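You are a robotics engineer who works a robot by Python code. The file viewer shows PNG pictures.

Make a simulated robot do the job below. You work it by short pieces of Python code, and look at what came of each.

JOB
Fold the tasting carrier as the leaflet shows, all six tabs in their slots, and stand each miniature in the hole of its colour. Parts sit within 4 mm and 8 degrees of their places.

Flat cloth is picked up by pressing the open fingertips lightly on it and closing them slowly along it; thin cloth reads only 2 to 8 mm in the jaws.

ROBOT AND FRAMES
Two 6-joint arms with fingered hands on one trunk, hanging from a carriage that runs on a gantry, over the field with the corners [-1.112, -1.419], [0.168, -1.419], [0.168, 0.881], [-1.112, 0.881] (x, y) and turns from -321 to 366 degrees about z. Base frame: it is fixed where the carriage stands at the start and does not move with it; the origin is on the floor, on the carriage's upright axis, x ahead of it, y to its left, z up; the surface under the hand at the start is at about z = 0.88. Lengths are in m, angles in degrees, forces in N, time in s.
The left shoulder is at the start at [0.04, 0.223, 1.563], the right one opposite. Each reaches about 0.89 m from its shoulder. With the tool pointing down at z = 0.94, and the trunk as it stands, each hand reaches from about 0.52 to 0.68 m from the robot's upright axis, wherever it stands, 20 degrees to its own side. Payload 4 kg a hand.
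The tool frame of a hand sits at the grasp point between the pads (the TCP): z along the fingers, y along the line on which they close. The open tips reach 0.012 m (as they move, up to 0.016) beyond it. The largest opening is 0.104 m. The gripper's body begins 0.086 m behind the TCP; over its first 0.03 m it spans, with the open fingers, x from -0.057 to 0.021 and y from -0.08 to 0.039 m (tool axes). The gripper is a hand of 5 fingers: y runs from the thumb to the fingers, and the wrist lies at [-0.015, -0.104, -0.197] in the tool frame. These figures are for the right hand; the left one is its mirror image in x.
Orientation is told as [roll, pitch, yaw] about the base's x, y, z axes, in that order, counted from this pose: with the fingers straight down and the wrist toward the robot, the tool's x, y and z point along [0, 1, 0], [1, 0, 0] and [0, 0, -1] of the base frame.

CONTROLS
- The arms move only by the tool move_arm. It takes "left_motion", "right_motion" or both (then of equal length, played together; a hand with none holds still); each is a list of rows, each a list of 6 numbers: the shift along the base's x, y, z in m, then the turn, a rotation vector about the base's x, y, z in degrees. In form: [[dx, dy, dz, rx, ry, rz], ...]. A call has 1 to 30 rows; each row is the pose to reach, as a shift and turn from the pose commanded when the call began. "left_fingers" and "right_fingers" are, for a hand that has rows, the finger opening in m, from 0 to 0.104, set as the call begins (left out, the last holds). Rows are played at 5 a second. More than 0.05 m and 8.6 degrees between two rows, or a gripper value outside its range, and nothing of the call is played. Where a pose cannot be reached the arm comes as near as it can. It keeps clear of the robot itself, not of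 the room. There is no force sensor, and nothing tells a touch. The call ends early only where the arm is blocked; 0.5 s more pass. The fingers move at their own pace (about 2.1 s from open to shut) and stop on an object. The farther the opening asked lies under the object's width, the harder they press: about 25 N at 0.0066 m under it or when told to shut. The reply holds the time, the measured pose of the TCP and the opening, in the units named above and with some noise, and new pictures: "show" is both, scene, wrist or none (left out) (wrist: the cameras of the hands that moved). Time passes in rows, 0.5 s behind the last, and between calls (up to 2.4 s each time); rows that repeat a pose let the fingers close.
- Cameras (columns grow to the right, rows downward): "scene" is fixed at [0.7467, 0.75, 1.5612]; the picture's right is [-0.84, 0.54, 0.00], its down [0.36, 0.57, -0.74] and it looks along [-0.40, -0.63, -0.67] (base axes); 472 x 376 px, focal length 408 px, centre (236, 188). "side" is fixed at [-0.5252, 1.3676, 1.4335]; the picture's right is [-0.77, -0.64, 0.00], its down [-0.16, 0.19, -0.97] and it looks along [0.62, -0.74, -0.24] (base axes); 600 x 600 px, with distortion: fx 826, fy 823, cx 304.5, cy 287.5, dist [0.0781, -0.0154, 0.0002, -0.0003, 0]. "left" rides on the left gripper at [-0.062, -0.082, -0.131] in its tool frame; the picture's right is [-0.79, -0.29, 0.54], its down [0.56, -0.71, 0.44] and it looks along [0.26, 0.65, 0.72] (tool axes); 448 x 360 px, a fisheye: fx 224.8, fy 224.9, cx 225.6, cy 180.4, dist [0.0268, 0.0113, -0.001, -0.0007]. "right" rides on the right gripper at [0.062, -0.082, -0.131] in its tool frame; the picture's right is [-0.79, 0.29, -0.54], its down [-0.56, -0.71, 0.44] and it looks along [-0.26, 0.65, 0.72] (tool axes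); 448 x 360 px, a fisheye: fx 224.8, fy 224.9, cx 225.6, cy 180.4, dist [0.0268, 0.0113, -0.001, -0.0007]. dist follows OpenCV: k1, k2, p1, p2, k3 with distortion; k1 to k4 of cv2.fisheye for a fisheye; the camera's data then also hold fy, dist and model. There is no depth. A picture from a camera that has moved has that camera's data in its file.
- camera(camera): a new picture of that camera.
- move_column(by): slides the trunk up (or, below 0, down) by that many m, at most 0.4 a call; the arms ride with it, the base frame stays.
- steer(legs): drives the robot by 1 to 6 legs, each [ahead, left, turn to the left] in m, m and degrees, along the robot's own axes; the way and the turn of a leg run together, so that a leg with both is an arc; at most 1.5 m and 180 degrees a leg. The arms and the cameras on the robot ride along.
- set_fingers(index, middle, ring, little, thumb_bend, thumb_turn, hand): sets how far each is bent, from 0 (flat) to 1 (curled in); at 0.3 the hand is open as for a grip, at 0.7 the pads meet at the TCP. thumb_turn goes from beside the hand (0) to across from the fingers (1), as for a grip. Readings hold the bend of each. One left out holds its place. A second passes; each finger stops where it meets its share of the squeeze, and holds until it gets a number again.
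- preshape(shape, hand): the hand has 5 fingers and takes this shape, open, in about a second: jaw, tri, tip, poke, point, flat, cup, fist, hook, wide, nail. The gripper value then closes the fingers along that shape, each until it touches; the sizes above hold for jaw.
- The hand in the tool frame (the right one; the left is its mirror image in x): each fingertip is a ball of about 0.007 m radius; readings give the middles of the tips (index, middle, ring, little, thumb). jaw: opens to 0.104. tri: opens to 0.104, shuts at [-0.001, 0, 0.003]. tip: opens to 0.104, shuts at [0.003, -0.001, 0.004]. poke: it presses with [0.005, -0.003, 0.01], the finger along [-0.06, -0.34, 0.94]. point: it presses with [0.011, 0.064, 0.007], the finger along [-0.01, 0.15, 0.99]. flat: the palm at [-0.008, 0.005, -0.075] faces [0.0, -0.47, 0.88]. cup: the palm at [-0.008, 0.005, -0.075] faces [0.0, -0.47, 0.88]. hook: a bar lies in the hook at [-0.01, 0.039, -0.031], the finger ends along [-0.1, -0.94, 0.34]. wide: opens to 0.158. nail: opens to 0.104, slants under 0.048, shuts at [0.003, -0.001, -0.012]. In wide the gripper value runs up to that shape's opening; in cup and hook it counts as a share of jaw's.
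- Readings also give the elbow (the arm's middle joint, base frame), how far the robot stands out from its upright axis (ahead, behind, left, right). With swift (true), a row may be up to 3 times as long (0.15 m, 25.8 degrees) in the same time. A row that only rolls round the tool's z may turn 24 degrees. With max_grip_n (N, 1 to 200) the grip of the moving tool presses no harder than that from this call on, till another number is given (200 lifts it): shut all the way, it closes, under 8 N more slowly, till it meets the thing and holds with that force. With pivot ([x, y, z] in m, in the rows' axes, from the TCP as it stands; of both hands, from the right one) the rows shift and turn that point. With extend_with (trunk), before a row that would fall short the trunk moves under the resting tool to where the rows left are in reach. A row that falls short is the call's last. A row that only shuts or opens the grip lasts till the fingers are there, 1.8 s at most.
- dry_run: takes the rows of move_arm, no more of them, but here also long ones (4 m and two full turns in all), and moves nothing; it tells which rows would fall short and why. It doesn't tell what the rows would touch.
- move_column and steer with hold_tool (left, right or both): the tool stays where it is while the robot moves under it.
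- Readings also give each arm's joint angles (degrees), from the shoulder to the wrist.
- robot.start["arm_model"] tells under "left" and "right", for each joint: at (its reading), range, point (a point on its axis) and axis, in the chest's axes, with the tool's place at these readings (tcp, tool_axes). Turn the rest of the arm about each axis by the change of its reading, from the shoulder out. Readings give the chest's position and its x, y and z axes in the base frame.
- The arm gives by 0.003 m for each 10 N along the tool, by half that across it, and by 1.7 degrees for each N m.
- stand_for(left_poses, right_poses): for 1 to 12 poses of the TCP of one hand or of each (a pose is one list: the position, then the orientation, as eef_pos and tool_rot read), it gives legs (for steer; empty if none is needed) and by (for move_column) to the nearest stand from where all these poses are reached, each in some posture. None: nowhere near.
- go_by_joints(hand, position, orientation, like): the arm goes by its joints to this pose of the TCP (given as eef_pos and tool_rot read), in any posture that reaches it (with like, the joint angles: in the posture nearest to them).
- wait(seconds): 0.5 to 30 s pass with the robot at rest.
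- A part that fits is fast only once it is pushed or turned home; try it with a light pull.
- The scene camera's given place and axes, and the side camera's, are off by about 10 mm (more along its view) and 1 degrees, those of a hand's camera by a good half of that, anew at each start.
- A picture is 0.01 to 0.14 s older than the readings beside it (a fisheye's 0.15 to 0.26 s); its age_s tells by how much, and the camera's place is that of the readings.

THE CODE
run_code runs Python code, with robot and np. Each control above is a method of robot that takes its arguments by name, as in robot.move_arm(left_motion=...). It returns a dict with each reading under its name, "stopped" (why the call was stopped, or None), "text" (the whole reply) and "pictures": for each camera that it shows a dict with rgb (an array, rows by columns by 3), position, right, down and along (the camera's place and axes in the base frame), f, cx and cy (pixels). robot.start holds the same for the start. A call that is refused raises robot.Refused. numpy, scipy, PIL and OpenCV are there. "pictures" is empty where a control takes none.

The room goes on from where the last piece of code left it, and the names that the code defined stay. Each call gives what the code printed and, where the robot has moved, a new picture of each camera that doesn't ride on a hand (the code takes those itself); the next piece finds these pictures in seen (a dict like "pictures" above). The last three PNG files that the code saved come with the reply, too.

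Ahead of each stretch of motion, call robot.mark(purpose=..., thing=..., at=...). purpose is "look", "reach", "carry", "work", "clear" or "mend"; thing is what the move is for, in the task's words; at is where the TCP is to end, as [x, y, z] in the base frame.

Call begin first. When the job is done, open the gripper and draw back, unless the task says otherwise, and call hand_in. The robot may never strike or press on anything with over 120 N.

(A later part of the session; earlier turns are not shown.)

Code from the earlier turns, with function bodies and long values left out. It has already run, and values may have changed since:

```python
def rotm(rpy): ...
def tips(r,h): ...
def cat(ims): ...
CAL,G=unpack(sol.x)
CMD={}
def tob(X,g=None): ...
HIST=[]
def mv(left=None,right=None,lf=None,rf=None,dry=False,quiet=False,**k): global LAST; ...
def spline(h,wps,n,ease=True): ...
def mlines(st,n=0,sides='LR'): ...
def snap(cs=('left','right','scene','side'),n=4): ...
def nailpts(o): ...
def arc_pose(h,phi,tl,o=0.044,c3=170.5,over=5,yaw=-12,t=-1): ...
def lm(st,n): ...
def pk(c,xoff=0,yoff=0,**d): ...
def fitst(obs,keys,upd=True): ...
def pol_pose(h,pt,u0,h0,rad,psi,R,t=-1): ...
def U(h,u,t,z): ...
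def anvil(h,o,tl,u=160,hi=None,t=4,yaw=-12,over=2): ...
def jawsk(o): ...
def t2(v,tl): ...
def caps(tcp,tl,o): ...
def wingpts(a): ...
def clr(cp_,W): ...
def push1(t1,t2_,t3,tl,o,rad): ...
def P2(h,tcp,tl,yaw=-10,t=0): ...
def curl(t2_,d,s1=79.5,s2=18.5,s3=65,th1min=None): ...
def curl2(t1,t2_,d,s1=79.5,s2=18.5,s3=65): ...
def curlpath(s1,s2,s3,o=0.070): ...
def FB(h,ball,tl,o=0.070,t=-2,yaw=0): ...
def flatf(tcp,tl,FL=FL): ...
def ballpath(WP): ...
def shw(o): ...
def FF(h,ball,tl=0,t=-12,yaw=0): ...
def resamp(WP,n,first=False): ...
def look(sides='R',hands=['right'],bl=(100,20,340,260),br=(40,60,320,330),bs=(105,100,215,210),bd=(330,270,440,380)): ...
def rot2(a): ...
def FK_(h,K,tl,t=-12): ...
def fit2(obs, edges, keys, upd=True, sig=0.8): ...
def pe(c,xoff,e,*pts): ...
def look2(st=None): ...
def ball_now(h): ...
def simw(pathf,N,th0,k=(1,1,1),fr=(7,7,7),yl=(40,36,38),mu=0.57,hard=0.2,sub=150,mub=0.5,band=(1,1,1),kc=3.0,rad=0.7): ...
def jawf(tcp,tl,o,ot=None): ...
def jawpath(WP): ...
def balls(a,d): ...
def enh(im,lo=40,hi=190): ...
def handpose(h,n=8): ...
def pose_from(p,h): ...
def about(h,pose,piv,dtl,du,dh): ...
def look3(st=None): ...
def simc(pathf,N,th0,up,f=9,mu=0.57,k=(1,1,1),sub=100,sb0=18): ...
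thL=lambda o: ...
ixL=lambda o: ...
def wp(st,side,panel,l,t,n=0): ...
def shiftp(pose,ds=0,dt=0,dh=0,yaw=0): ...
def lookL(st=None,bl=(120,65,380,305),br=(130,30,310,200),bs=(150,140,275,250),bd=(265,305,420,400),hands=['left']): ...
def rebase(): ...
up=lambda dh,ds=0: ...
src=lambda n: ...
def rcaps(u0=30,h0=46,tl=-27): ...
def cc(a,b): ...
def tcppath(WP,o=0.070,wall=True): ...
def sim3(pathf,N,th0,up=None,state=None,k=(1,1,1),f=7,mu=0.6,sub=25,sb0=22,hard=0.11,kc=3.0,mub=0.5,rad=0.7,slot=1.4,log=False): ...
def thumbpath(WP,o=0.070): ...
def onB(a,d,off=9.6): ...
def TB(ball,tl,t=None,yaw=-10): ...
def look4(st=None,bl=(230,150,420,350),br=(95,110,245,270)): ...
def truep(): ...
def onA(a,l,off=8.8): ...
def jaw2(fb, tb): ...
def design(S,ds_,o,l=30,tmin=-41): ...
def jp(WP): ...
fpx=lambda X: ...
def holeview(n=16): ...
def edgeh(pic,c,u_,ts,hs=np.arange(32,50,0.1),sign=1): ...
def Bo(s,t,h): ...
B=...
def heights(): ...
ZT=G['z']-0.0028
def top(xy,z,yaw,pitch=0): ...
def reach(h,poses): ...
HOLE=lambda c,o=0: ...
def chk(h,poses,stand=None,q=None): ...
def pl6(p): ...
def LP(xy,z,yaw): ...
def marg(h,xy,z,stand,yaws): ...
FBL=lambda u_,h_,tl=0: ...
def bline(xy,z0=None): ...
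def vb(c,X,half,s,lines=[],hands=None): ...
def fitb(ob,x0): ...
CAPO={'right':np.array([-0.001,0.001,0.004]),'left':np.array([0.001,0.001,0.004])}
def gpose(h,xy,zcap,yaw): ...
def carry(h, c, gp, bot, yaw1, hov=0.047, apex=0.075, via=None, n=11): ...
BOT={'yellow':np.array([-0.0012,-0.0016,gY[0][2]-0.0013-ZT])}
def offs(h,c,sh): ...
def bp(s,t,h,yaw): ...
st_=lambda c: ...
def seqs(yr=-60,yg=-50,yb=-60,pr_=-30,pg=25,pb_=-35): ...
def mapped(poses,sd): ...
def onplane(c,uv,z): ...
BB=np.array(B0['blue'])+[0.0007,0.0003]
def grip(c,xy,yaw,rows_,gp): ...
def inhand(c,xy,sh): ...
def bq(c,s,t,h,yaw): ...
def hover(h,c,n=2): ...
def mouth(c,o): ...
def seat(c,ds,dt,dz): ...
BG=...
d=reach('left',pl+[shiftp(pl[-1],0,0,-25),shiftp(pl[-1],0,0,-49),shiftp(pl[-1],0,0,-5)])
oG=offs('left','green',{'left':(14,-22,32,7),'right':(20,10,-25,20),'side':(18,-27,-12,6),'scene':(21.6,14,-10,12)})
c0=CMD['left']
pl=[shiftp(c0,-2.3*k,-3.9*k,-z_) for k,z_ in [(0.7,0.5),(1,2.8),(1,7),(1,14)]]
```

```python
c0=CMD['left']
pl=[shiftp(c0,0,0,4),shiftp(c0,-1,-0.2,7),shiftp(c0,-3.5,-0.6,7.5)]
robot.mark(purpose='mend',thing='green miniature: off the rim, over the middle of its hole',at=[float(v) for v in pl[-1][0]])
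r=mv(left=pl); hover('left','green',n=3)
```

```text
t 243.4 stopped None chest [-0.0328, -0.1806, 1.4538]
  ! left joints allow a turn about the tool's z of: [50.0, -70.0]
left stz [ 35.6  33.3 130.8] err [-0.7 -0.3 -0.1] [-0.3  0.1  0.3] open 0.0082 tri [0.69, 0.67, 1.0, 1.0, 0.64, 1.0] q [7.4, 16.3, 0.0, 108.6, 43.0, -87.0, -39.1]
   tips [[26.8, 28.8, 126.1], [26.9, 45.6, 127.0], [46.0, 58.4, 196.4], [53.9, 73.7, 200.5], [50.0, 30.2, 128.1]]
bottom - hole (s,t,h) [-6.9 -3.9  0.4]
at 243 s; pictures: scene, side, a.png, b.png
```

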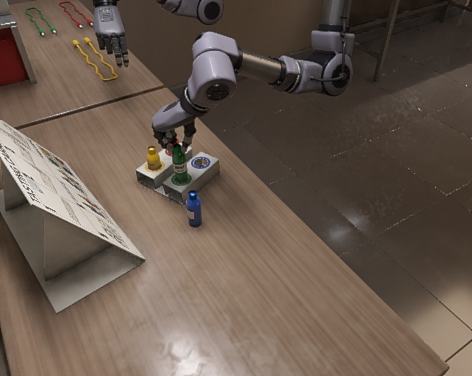

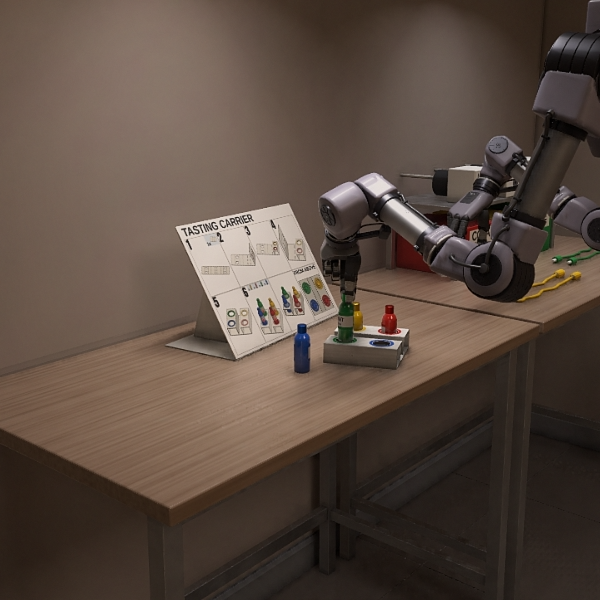

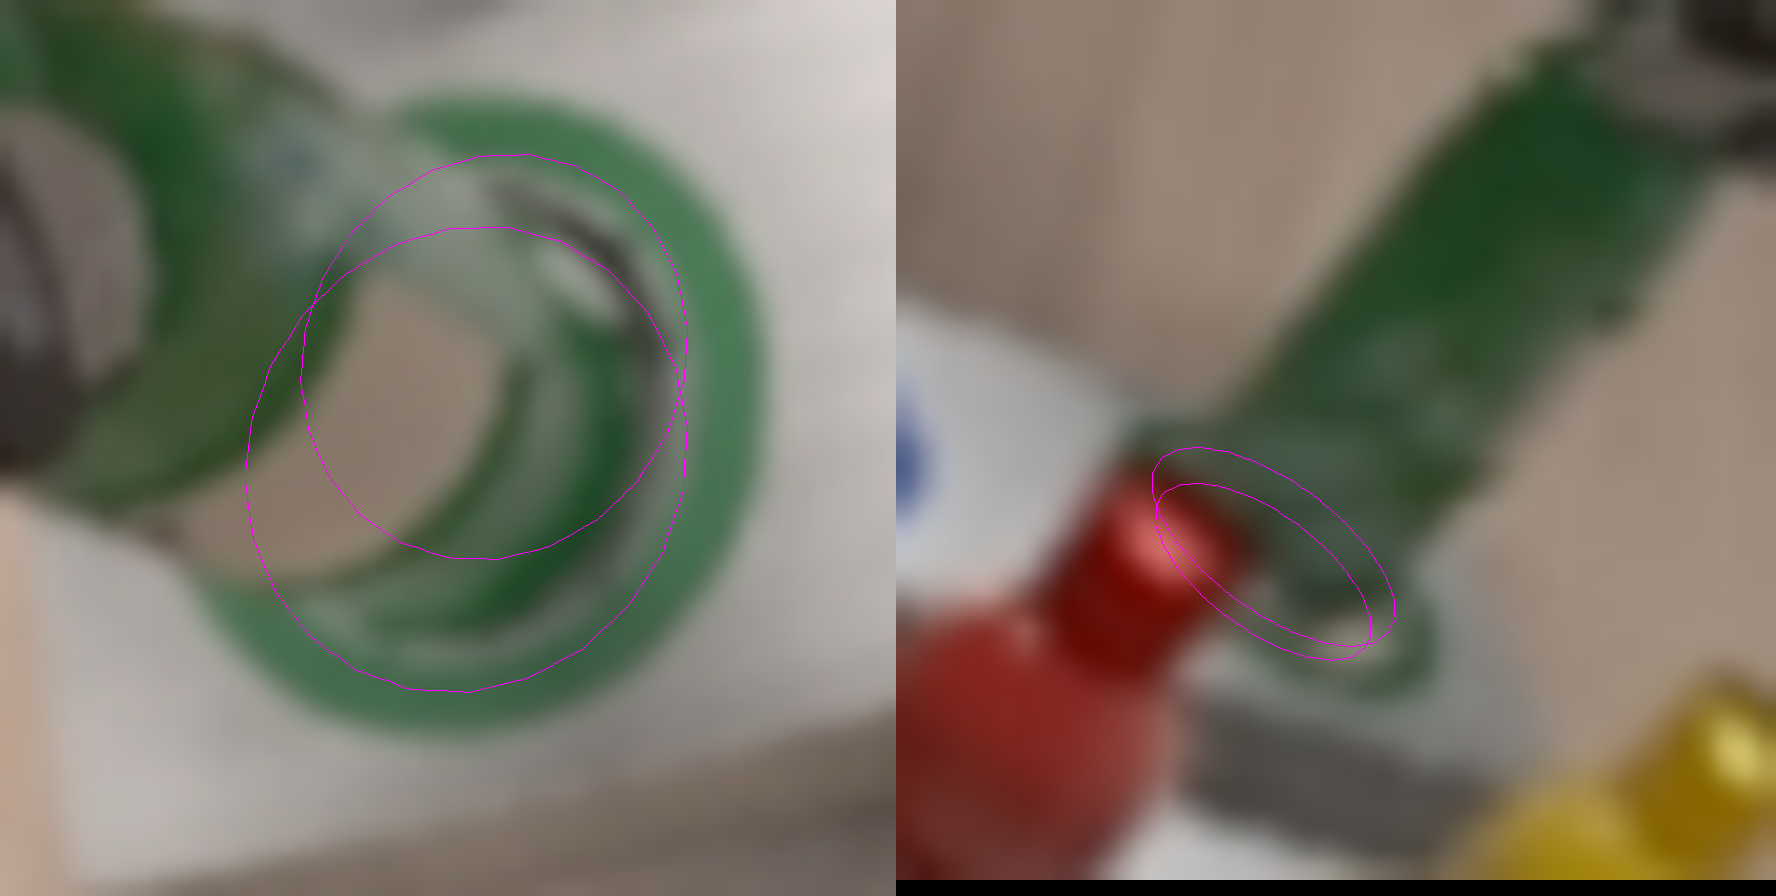

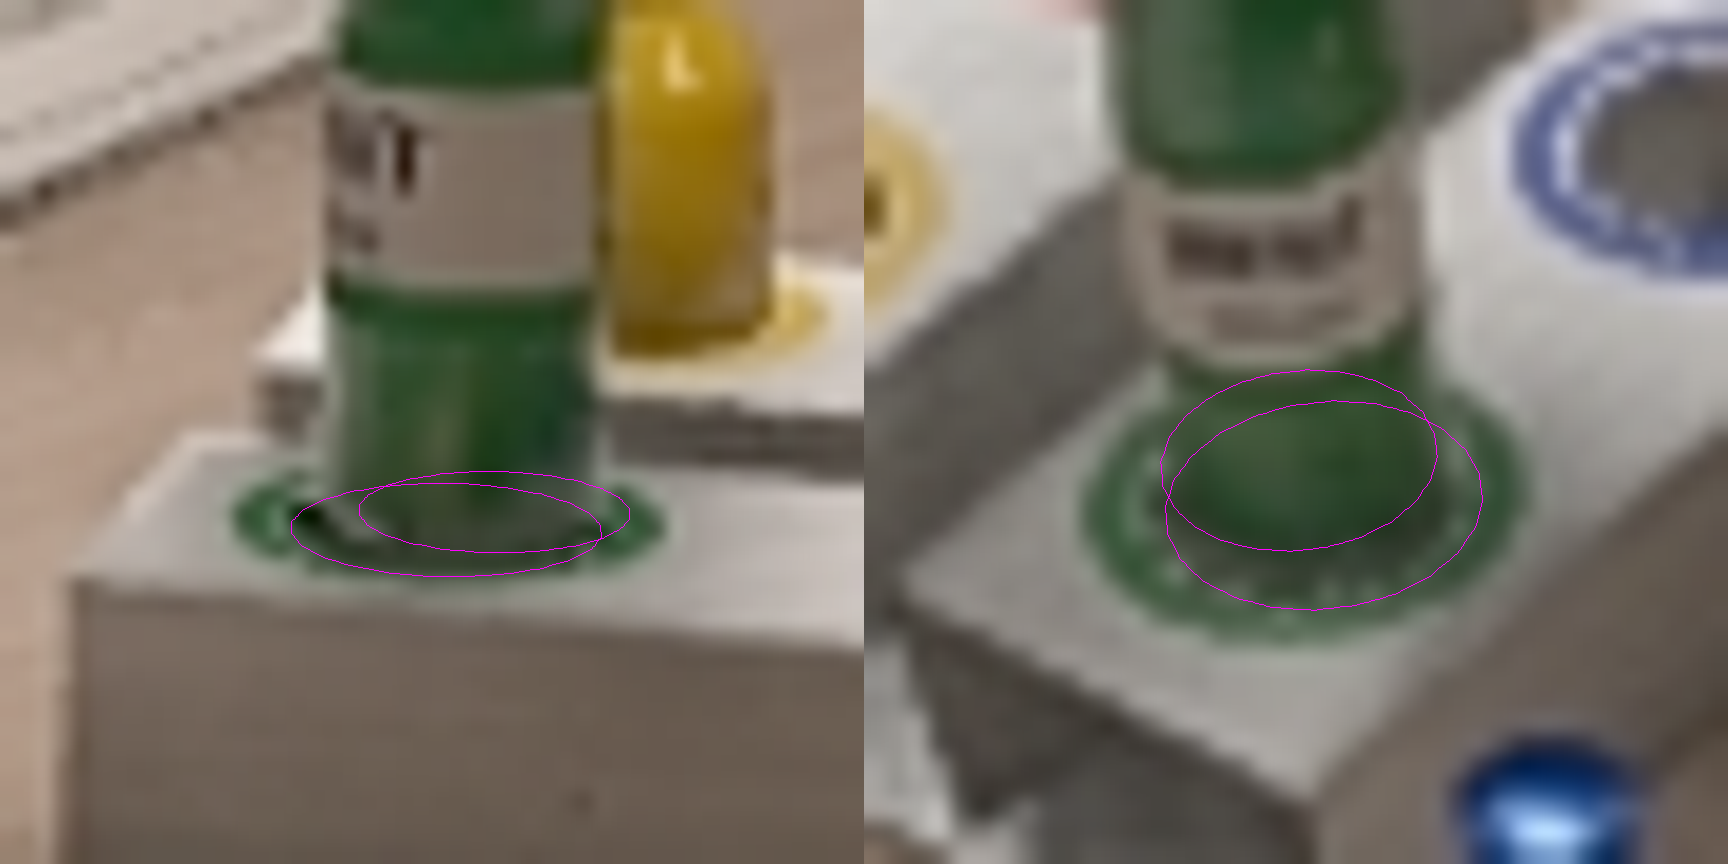

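```python
c0=CMD['left']
pl=[shiftp(c0,0,0.6,-2.5),shiftp(c0,0,0.8,-6),shiftp(c0,0,0.8,-8.5)]
robot.mark(purpose='carry',thing='green miniature into the green hole',at=[float(v) for v in pl[-1][0]-[0,0,0.034]])
r=mv(left=pl); hover('left','green')
```

```text
t 244.2 stopped None chest [-0.0327, -0.1805, 1.4538]
  ! left joints allow a turn about the tool's z of: [50.0, -80.0]
left stz [ 36.1  32.7 123.4] err [-0.2 -1.7  1. ] [-0.3  0.1  0.3] open 0.0082 tri [0.69, 0.67, 1.0, 1.0, 0.64, 1.0] q [7.2, 16.0, 0.0, 107.3, 42.7, -86.0, -40.2]
   tips [[27.2, 28.3, 118.7], [27.4, 45.0, 119.6], [46.5, 57.9, 189.0], [54.4, 73.2, 193.1], [50.4, 29.7, 120.7]]
bottom - hole (s,t,h) [-6.4 -4.5 -7. ]
at 244 s; pictures: scene, side, a.png, b.png
```

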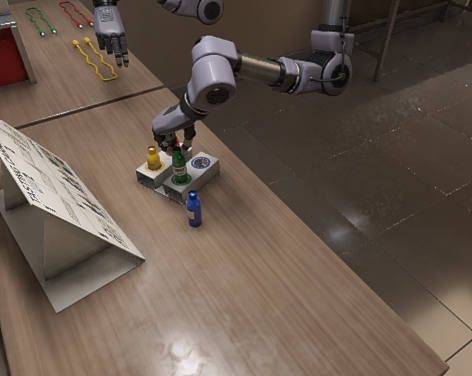

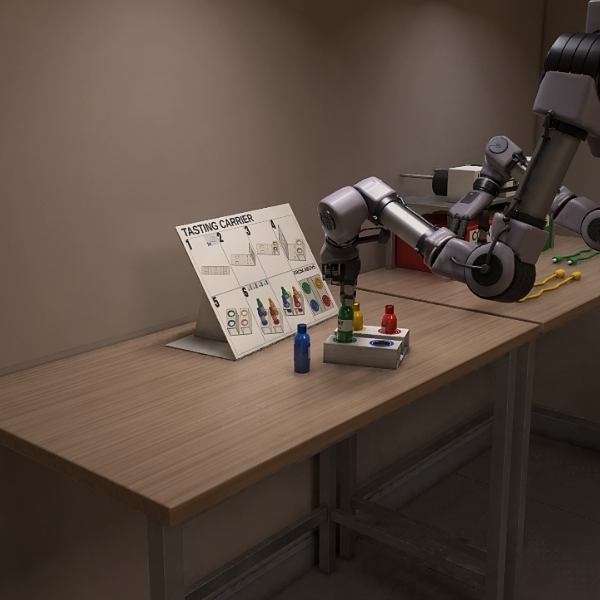

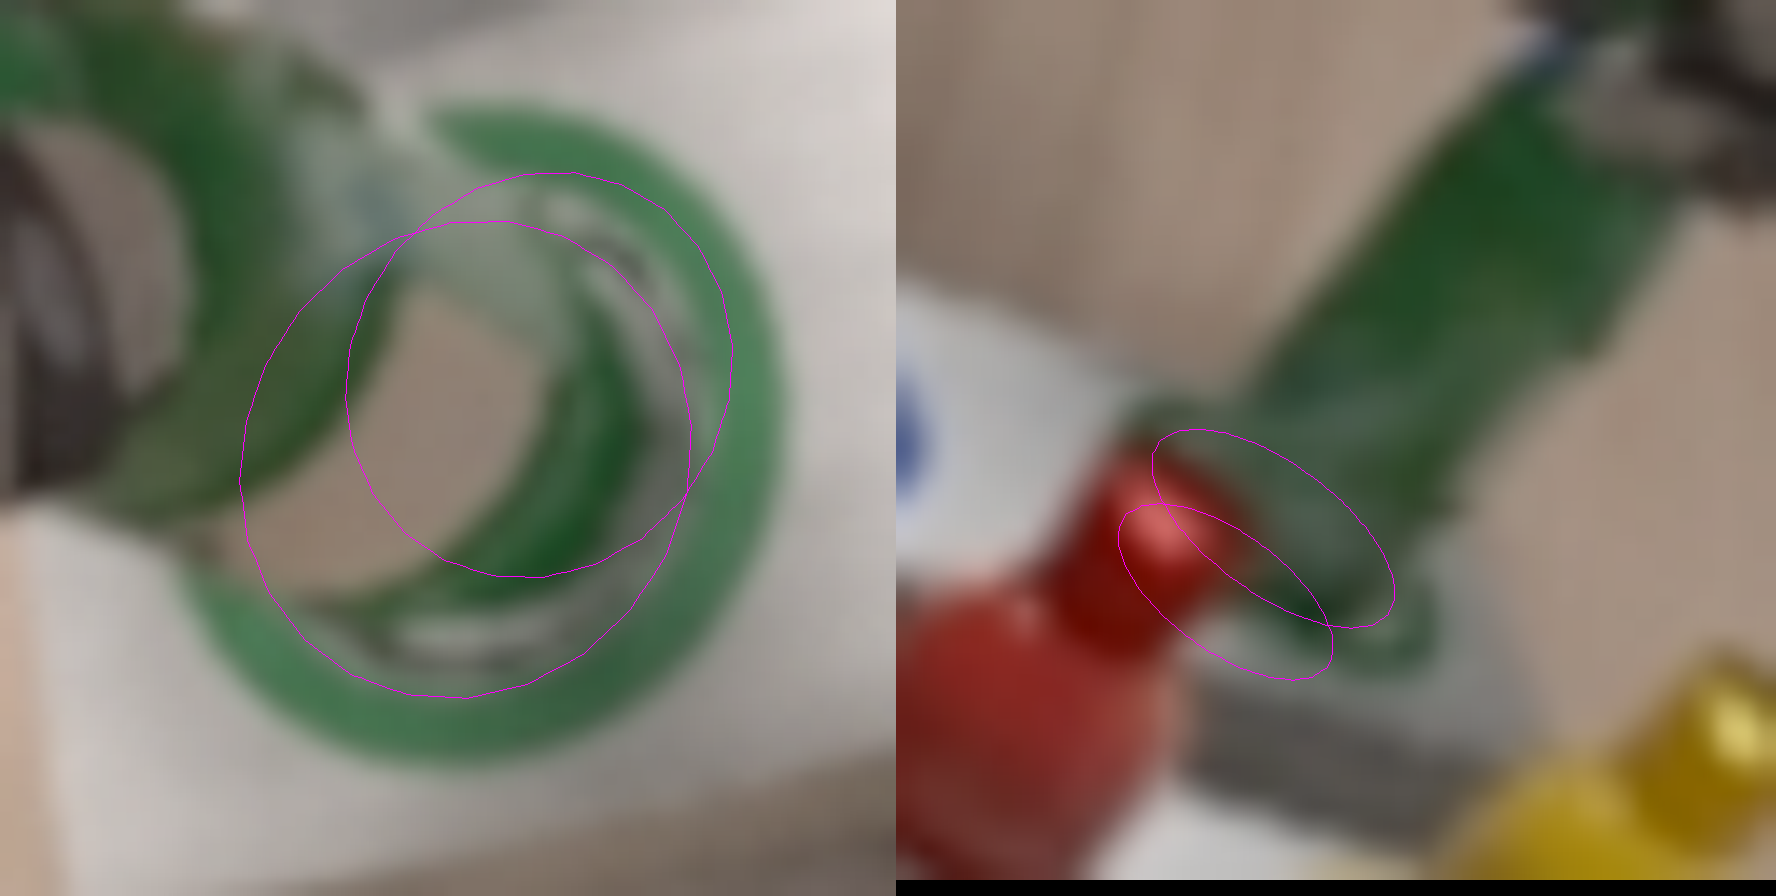

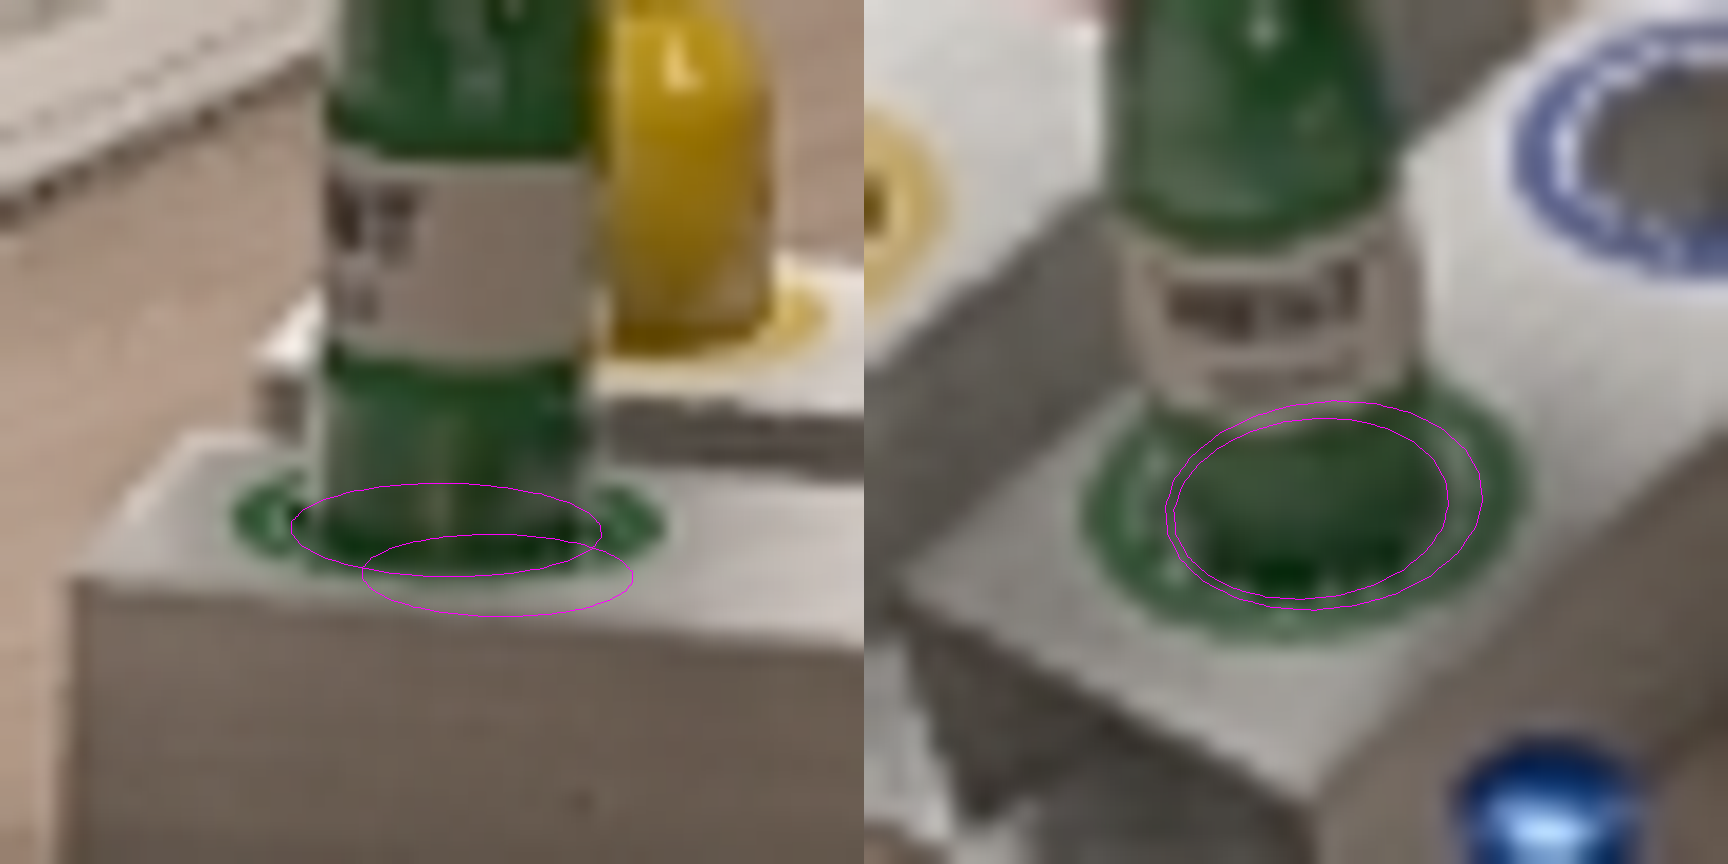

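```python
r=robot.camera(camera='left'); print(np.round(tob(np.array(r['left_eef_pos']))*1000,1), np.round(tob(CMD['left'][0])*1000,1), r['left_tool_rot'])
r=robot.camera(camera='side'); print(np.round(tob(np.array(r['left_eef_pos']))*1000,1), r['left_fingertips'])
H=HOLE('green')+np.array([0,0,0.04])
cat([vb('left',H,45,10),vb('right',H,30,15)]).save('a.png')
cat([vb('side',H+[0,0,0.03],40,11),vb('scene',H+[0,0,0.03],30,14.6)]).save('b.png')
for r in HIST[-6:]:
    print(r['time'] if 'time' in r else '', np.round(tob(np.array(r['left_eef_pos']))*1000,1), r.get('left_opening'))
```

```text
Traceback (most recent call last):
  File "code207", line 1, in <module>
    r=robot.camera(camera='left'); print(np.round(tob(np.array(r['left_eef_pos']))*1000,1), np.round(tob(CMD['left'][0])*1000,1), r['left_tool_rot'])
                                                               ~^^^^^^^^^^^^^^^^
KeyError: 'left_eef_pos'
at 244 s; pictures: none, as the robot has not moved
```

```python
H=HOLE('green')+np.array([0,0,0.04])
cat([vb('left',H,45,10),vb('right',H,30,15)]).save('a.png')
cat([vb('side',H+[0,0,0.03],40,11),vb('scene',H+[0,0,0.03],30,14.6)]).save('b.png')
for r in HIST[-8:]:
    print(np.round(tob(np.array(r['left_eef_pos']))*1000,1), np.round(r['left_tool_rot'],1), np.round(tob(tips(r,'left')[4])*1000,1))
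```

```text
[-50.3 -36.9  89.1] [  0.   -0.5 -62.7] [-34.6 -37.6  85.7]
[443.9 246.4 146.1] [ 0.  -0.1 22. ] [444.7 214.9 142.5]
[442.  247.2  87.8] [ 0.1 -0.1 22. ] [443.  221.3  85.3]
[442.2 247.5  87.6] [ 0.1 -0.2 22. ] [442.4 231.4  84.8]
[ 41.9  39.1 137. ] [ -0.1  -0.1 -52.9] [ 56.5  35.3 133.9]
[ 37.6  35.8 127.3] [ -0.1  -0.3 -52.9] [ 51.9  33.2 125.2]
[ 35.6  33.3 130.8] [ -0.3  -0.2 -52.7] [ 50.   30.2 128.1]
[ 36.1  32.7 123.4] [ -0.3  -0.2 -52.7] [ 50.4  29.7 120.7]
at 244 s; pictures: a.png, b.png
```

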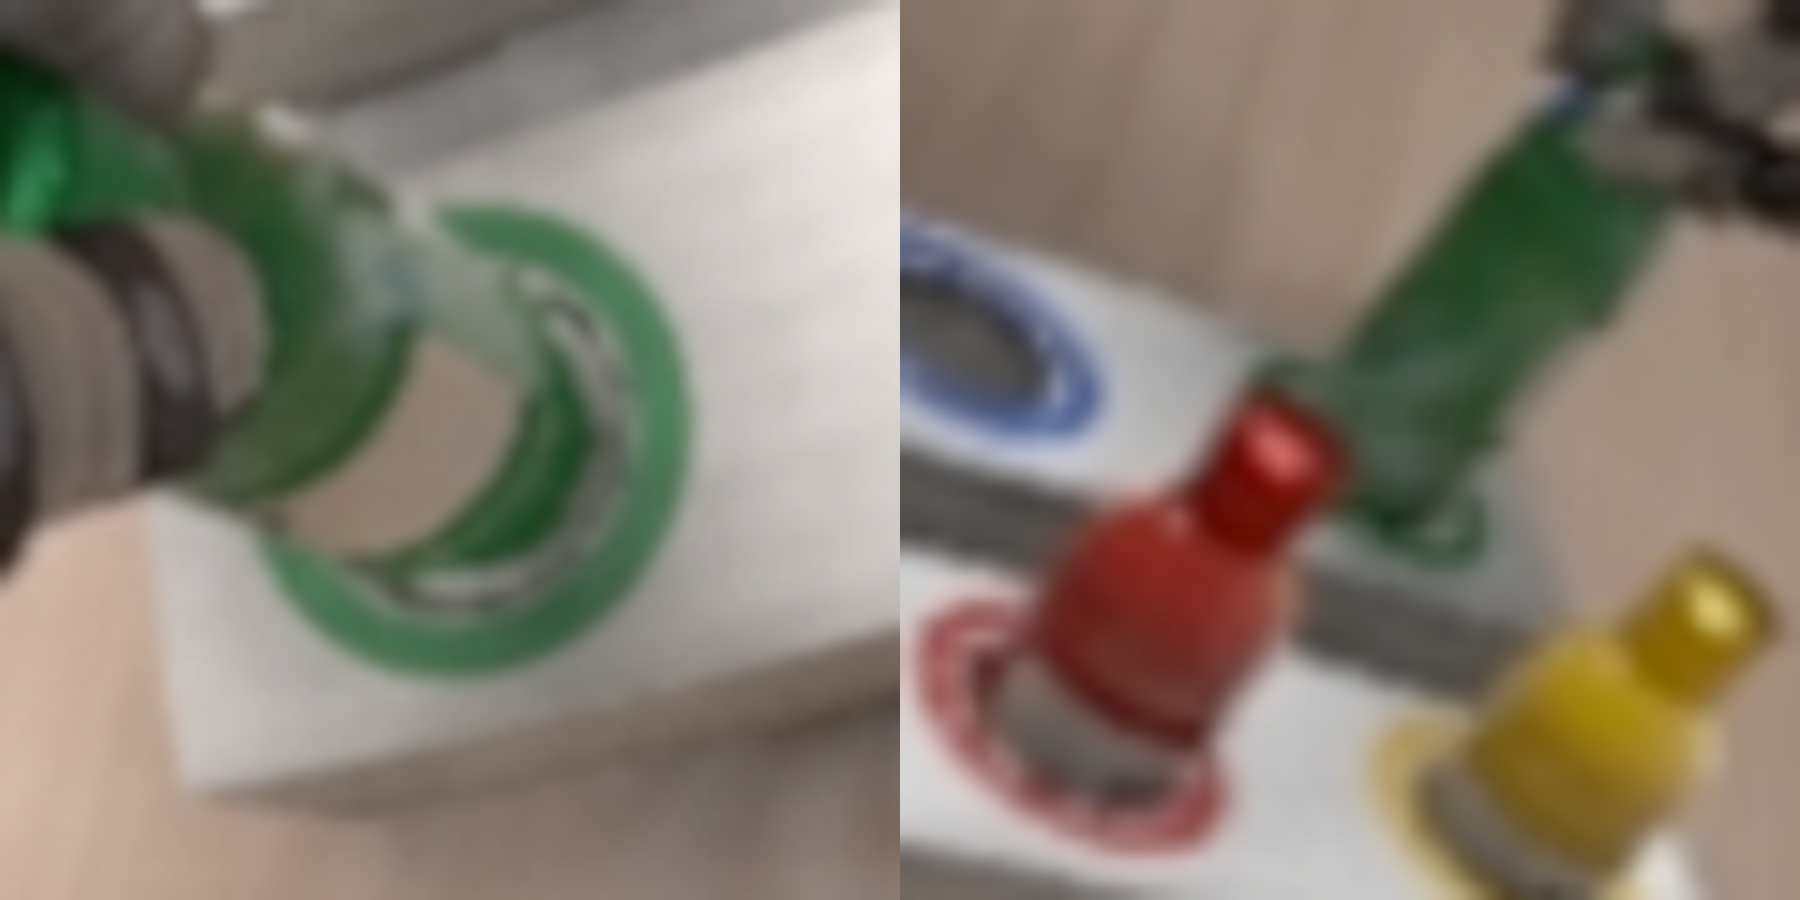

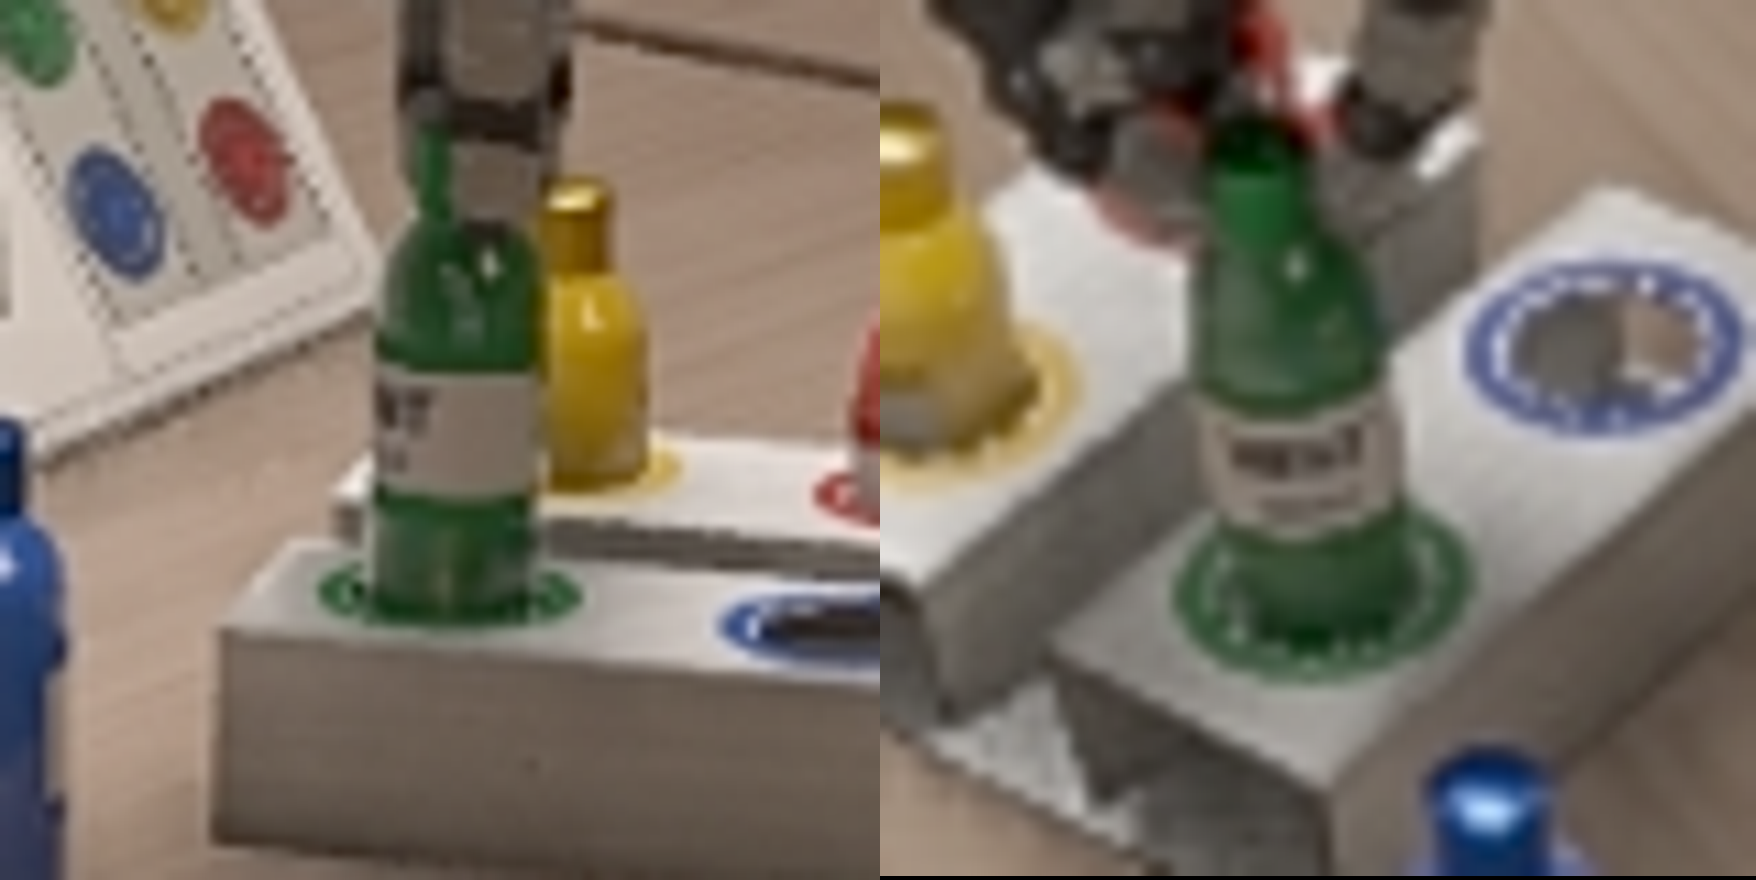

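```python
print(ZT,G['z'],CAPO)
an=np.linspace(0,2*np.pi,25)
ring=lambda X,r_:X+np.c_[r_*np.cos(an),r_*np.sin(an),0*an]
b=np.r_[BB,ZT]
Hh=B(42.6,38,40)
cat([vb('side',b+[0,0,0.045],30,15,[ring(b+[0,0,z],0.0155) for z in (0,0.02,0.04,0.06)]),vb('side',Hh+[0,0,0.035],30,15,[ring(Hh+[0,0,z],0.0155) for z in (0,0.02,0.04,0.06)])]).save('a.png')
p0=robot.start['pictures']
from PIL import Image
Image.fromarray(p0['side']['rgb']).save('b.png')
```

```text
0.8790712143972658 0.8818712143972658 {'right': array([-0.001,  0.001,  0.004]), 'left': array([ 0.0012, -0.0032,  0.004 ])}
at 244 s; pictures: a.png, b.png
```

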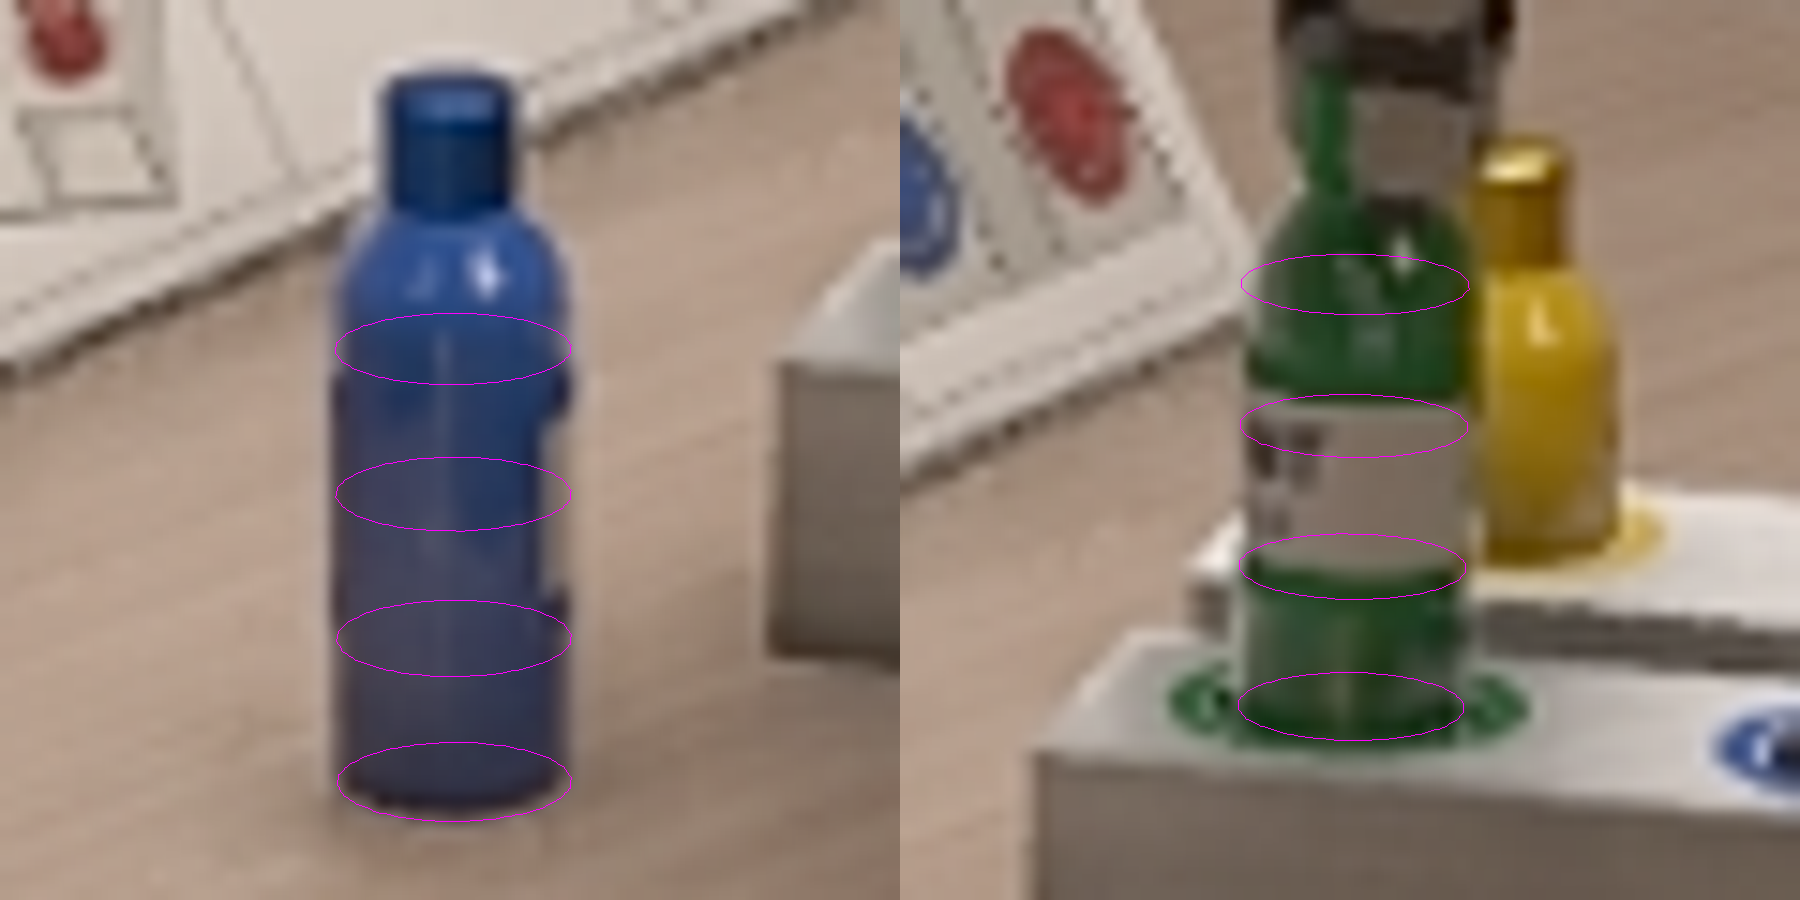

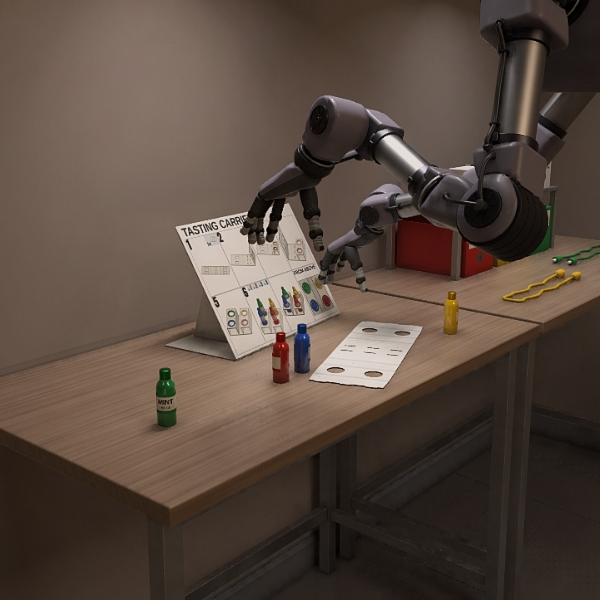

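```python
seat('green',2.2,0.3,34)
```

```text
t 245.5 stopped None chest [-0.0326, -0.1804, 1.4539]
  ! left joints allow a turn about the tool's z of: [60.0, -80.0]
left stz [37.6 34.1 90.2] err [-0.9 -0.7  1.8] [-0.3  0.   0.3] open 0.0082 tri [0.69, 0.67, 1.0, 1.0, 0.64, 1.0] q [6.3, 15.0, 0.0, 102.5, 42.1, -81.8, -44.0]
   tips [[28.7, 29.6, 85.5], [28.9, 46.3, 86.4], [47.9, 59.1, 155.8], [55.8, 74.3, 159.9], [51.9, 31.0, 87.5]]
at 245 s; pictures: scene, side, a.png
```

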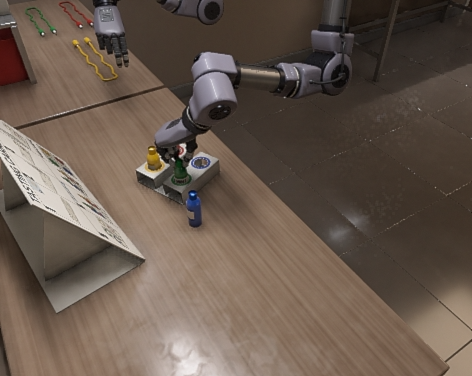

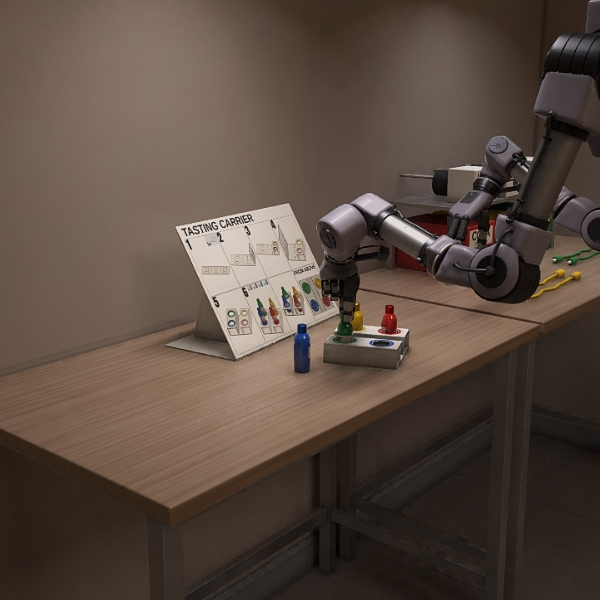

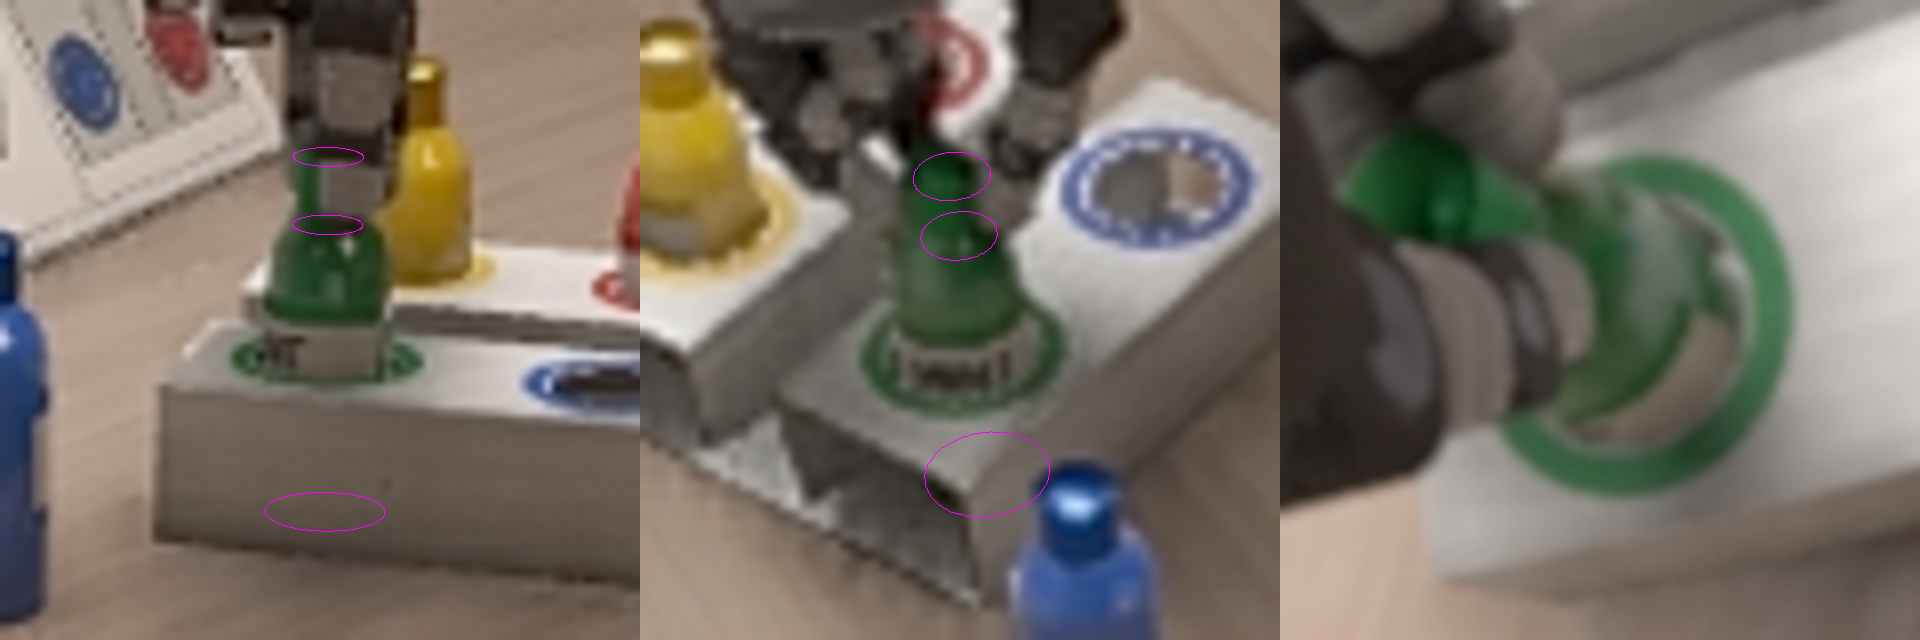

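```python
c0=CMD['left']
pre=gpose('left',BB,ZT+0.145,-35)
up=[shiftp(c0,0.8,0.5,-0.5),shiftp(c0,1.5,0.8,0),shiftp(c0,2.5,1,12),shiftp(c0,4,2,32)]
mid=(up[-1][0]*0.75+pre[0]*0.25+np.array([0,0,0.014]),rotm([0,0,-49]))
mid2=(up[-1][0]*0.45+pre[0]*0.55+np.array([0,0,0.016]),rotm([0,0,-43]))
mid3=(up[-1][0]*0.16+pre[0]*0.84+np.array([0,0,0.009]),rotm([0,0,-38]))
fl=[mid,mid2,mid3,pre]
print(reach('left',up+fl)); print([np.round(tob(p)*1000) for p,_ in up+fl])
robot.mark(purpose='clear',thing='green miniature, standing in its hole',at=[float(v) for v in up[-1][0]])
r=mv(left=up,lf=0.045)
robot.mark(purpose='reach',thing='blue miniature, by its cap',at=[float(v) for v in pre[0]])
r=mv(left=fl)
snap(('left','side','scene'),n=2)
X=B(42.6,38,0)
cat([vb('left',np.r_[BB,ZT+0.05],55,8,bline(BB),['left']),vb('side',np.r_[BB,ZT+0.06],40,11,bline(BB),['left'])]).save('a.png')
cat([vb('side',X+[0,0,0.05],40,8,bline(X,G['z'])),vb('scene',X+[0,0,0.05],32,10,bline(X,G['z'])),vb('left',X+[0,0,0.05],50,6.4,bline(X,G['z']))]).save('b.png')
vb('left',np.r_[BB,ZT+0.05],55,8); vb('side',np.r_[BB,ZT+0.06],40,11)
```

```text
ok
[array([39., 35., 88.]), array([40., 36., 88.]), array([ 41.,  36., 100.]), array([ 42.,  37., 120.]), array([ 64.,  53., 141.]), array([ 90.,  73., 151.]), array([115.,  93., 151.]), array([129., 103., 146.])]
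t 246.7 stopped None chest [-0.0327, -0.1805, 1.4538]
  ! left joints allow a turn about the tool's z of: [50.0, -80.0]
left stz [ 41.6  36.5 120.9] err [-0.8 -0.2  0.5] [-0.3  0.   0.3] open 0.0328 tri [0.56, 0.56, 0.97, 0.99, 0.57, 1.0] q [7.0, 17.3, 0.0, 107.0, 43.9, -85.3, -40.2]
   tips [[16.4, 33.8, 116.2], [19.1, 52.0, 116.9], [54.9, 61.1, 180.1], [61.3, 75.2, 186.4], [68.9, 30.3, 117.5]]
t 248.2 stopped None chest [-0.0326, -0.1805, 1.4538]
  ! left joints allow a turn about the tool's z of: [70.0, -150.0]
left stz [127.8 103.4 147. ] err [-1.6 -0.1  0.8] [-0.1  0.2  0. ] open 0.0443 tri [0.52, 0.53, 0.95, 0.97, 0.53, 1.0] q [6.7, 33.4, 0.0, 103.5, 50.1, -74.1, -23.9]
   tips [[98.8, 111.1, 141.6], [106.5, 128.0, 142.8], [147.5, 122.2, 201.4], [158.2, 134.5, 208.7], [154.6, 86.5, 144.6]]
at 248 s; pictures: scene, side, a.png, b.png
```

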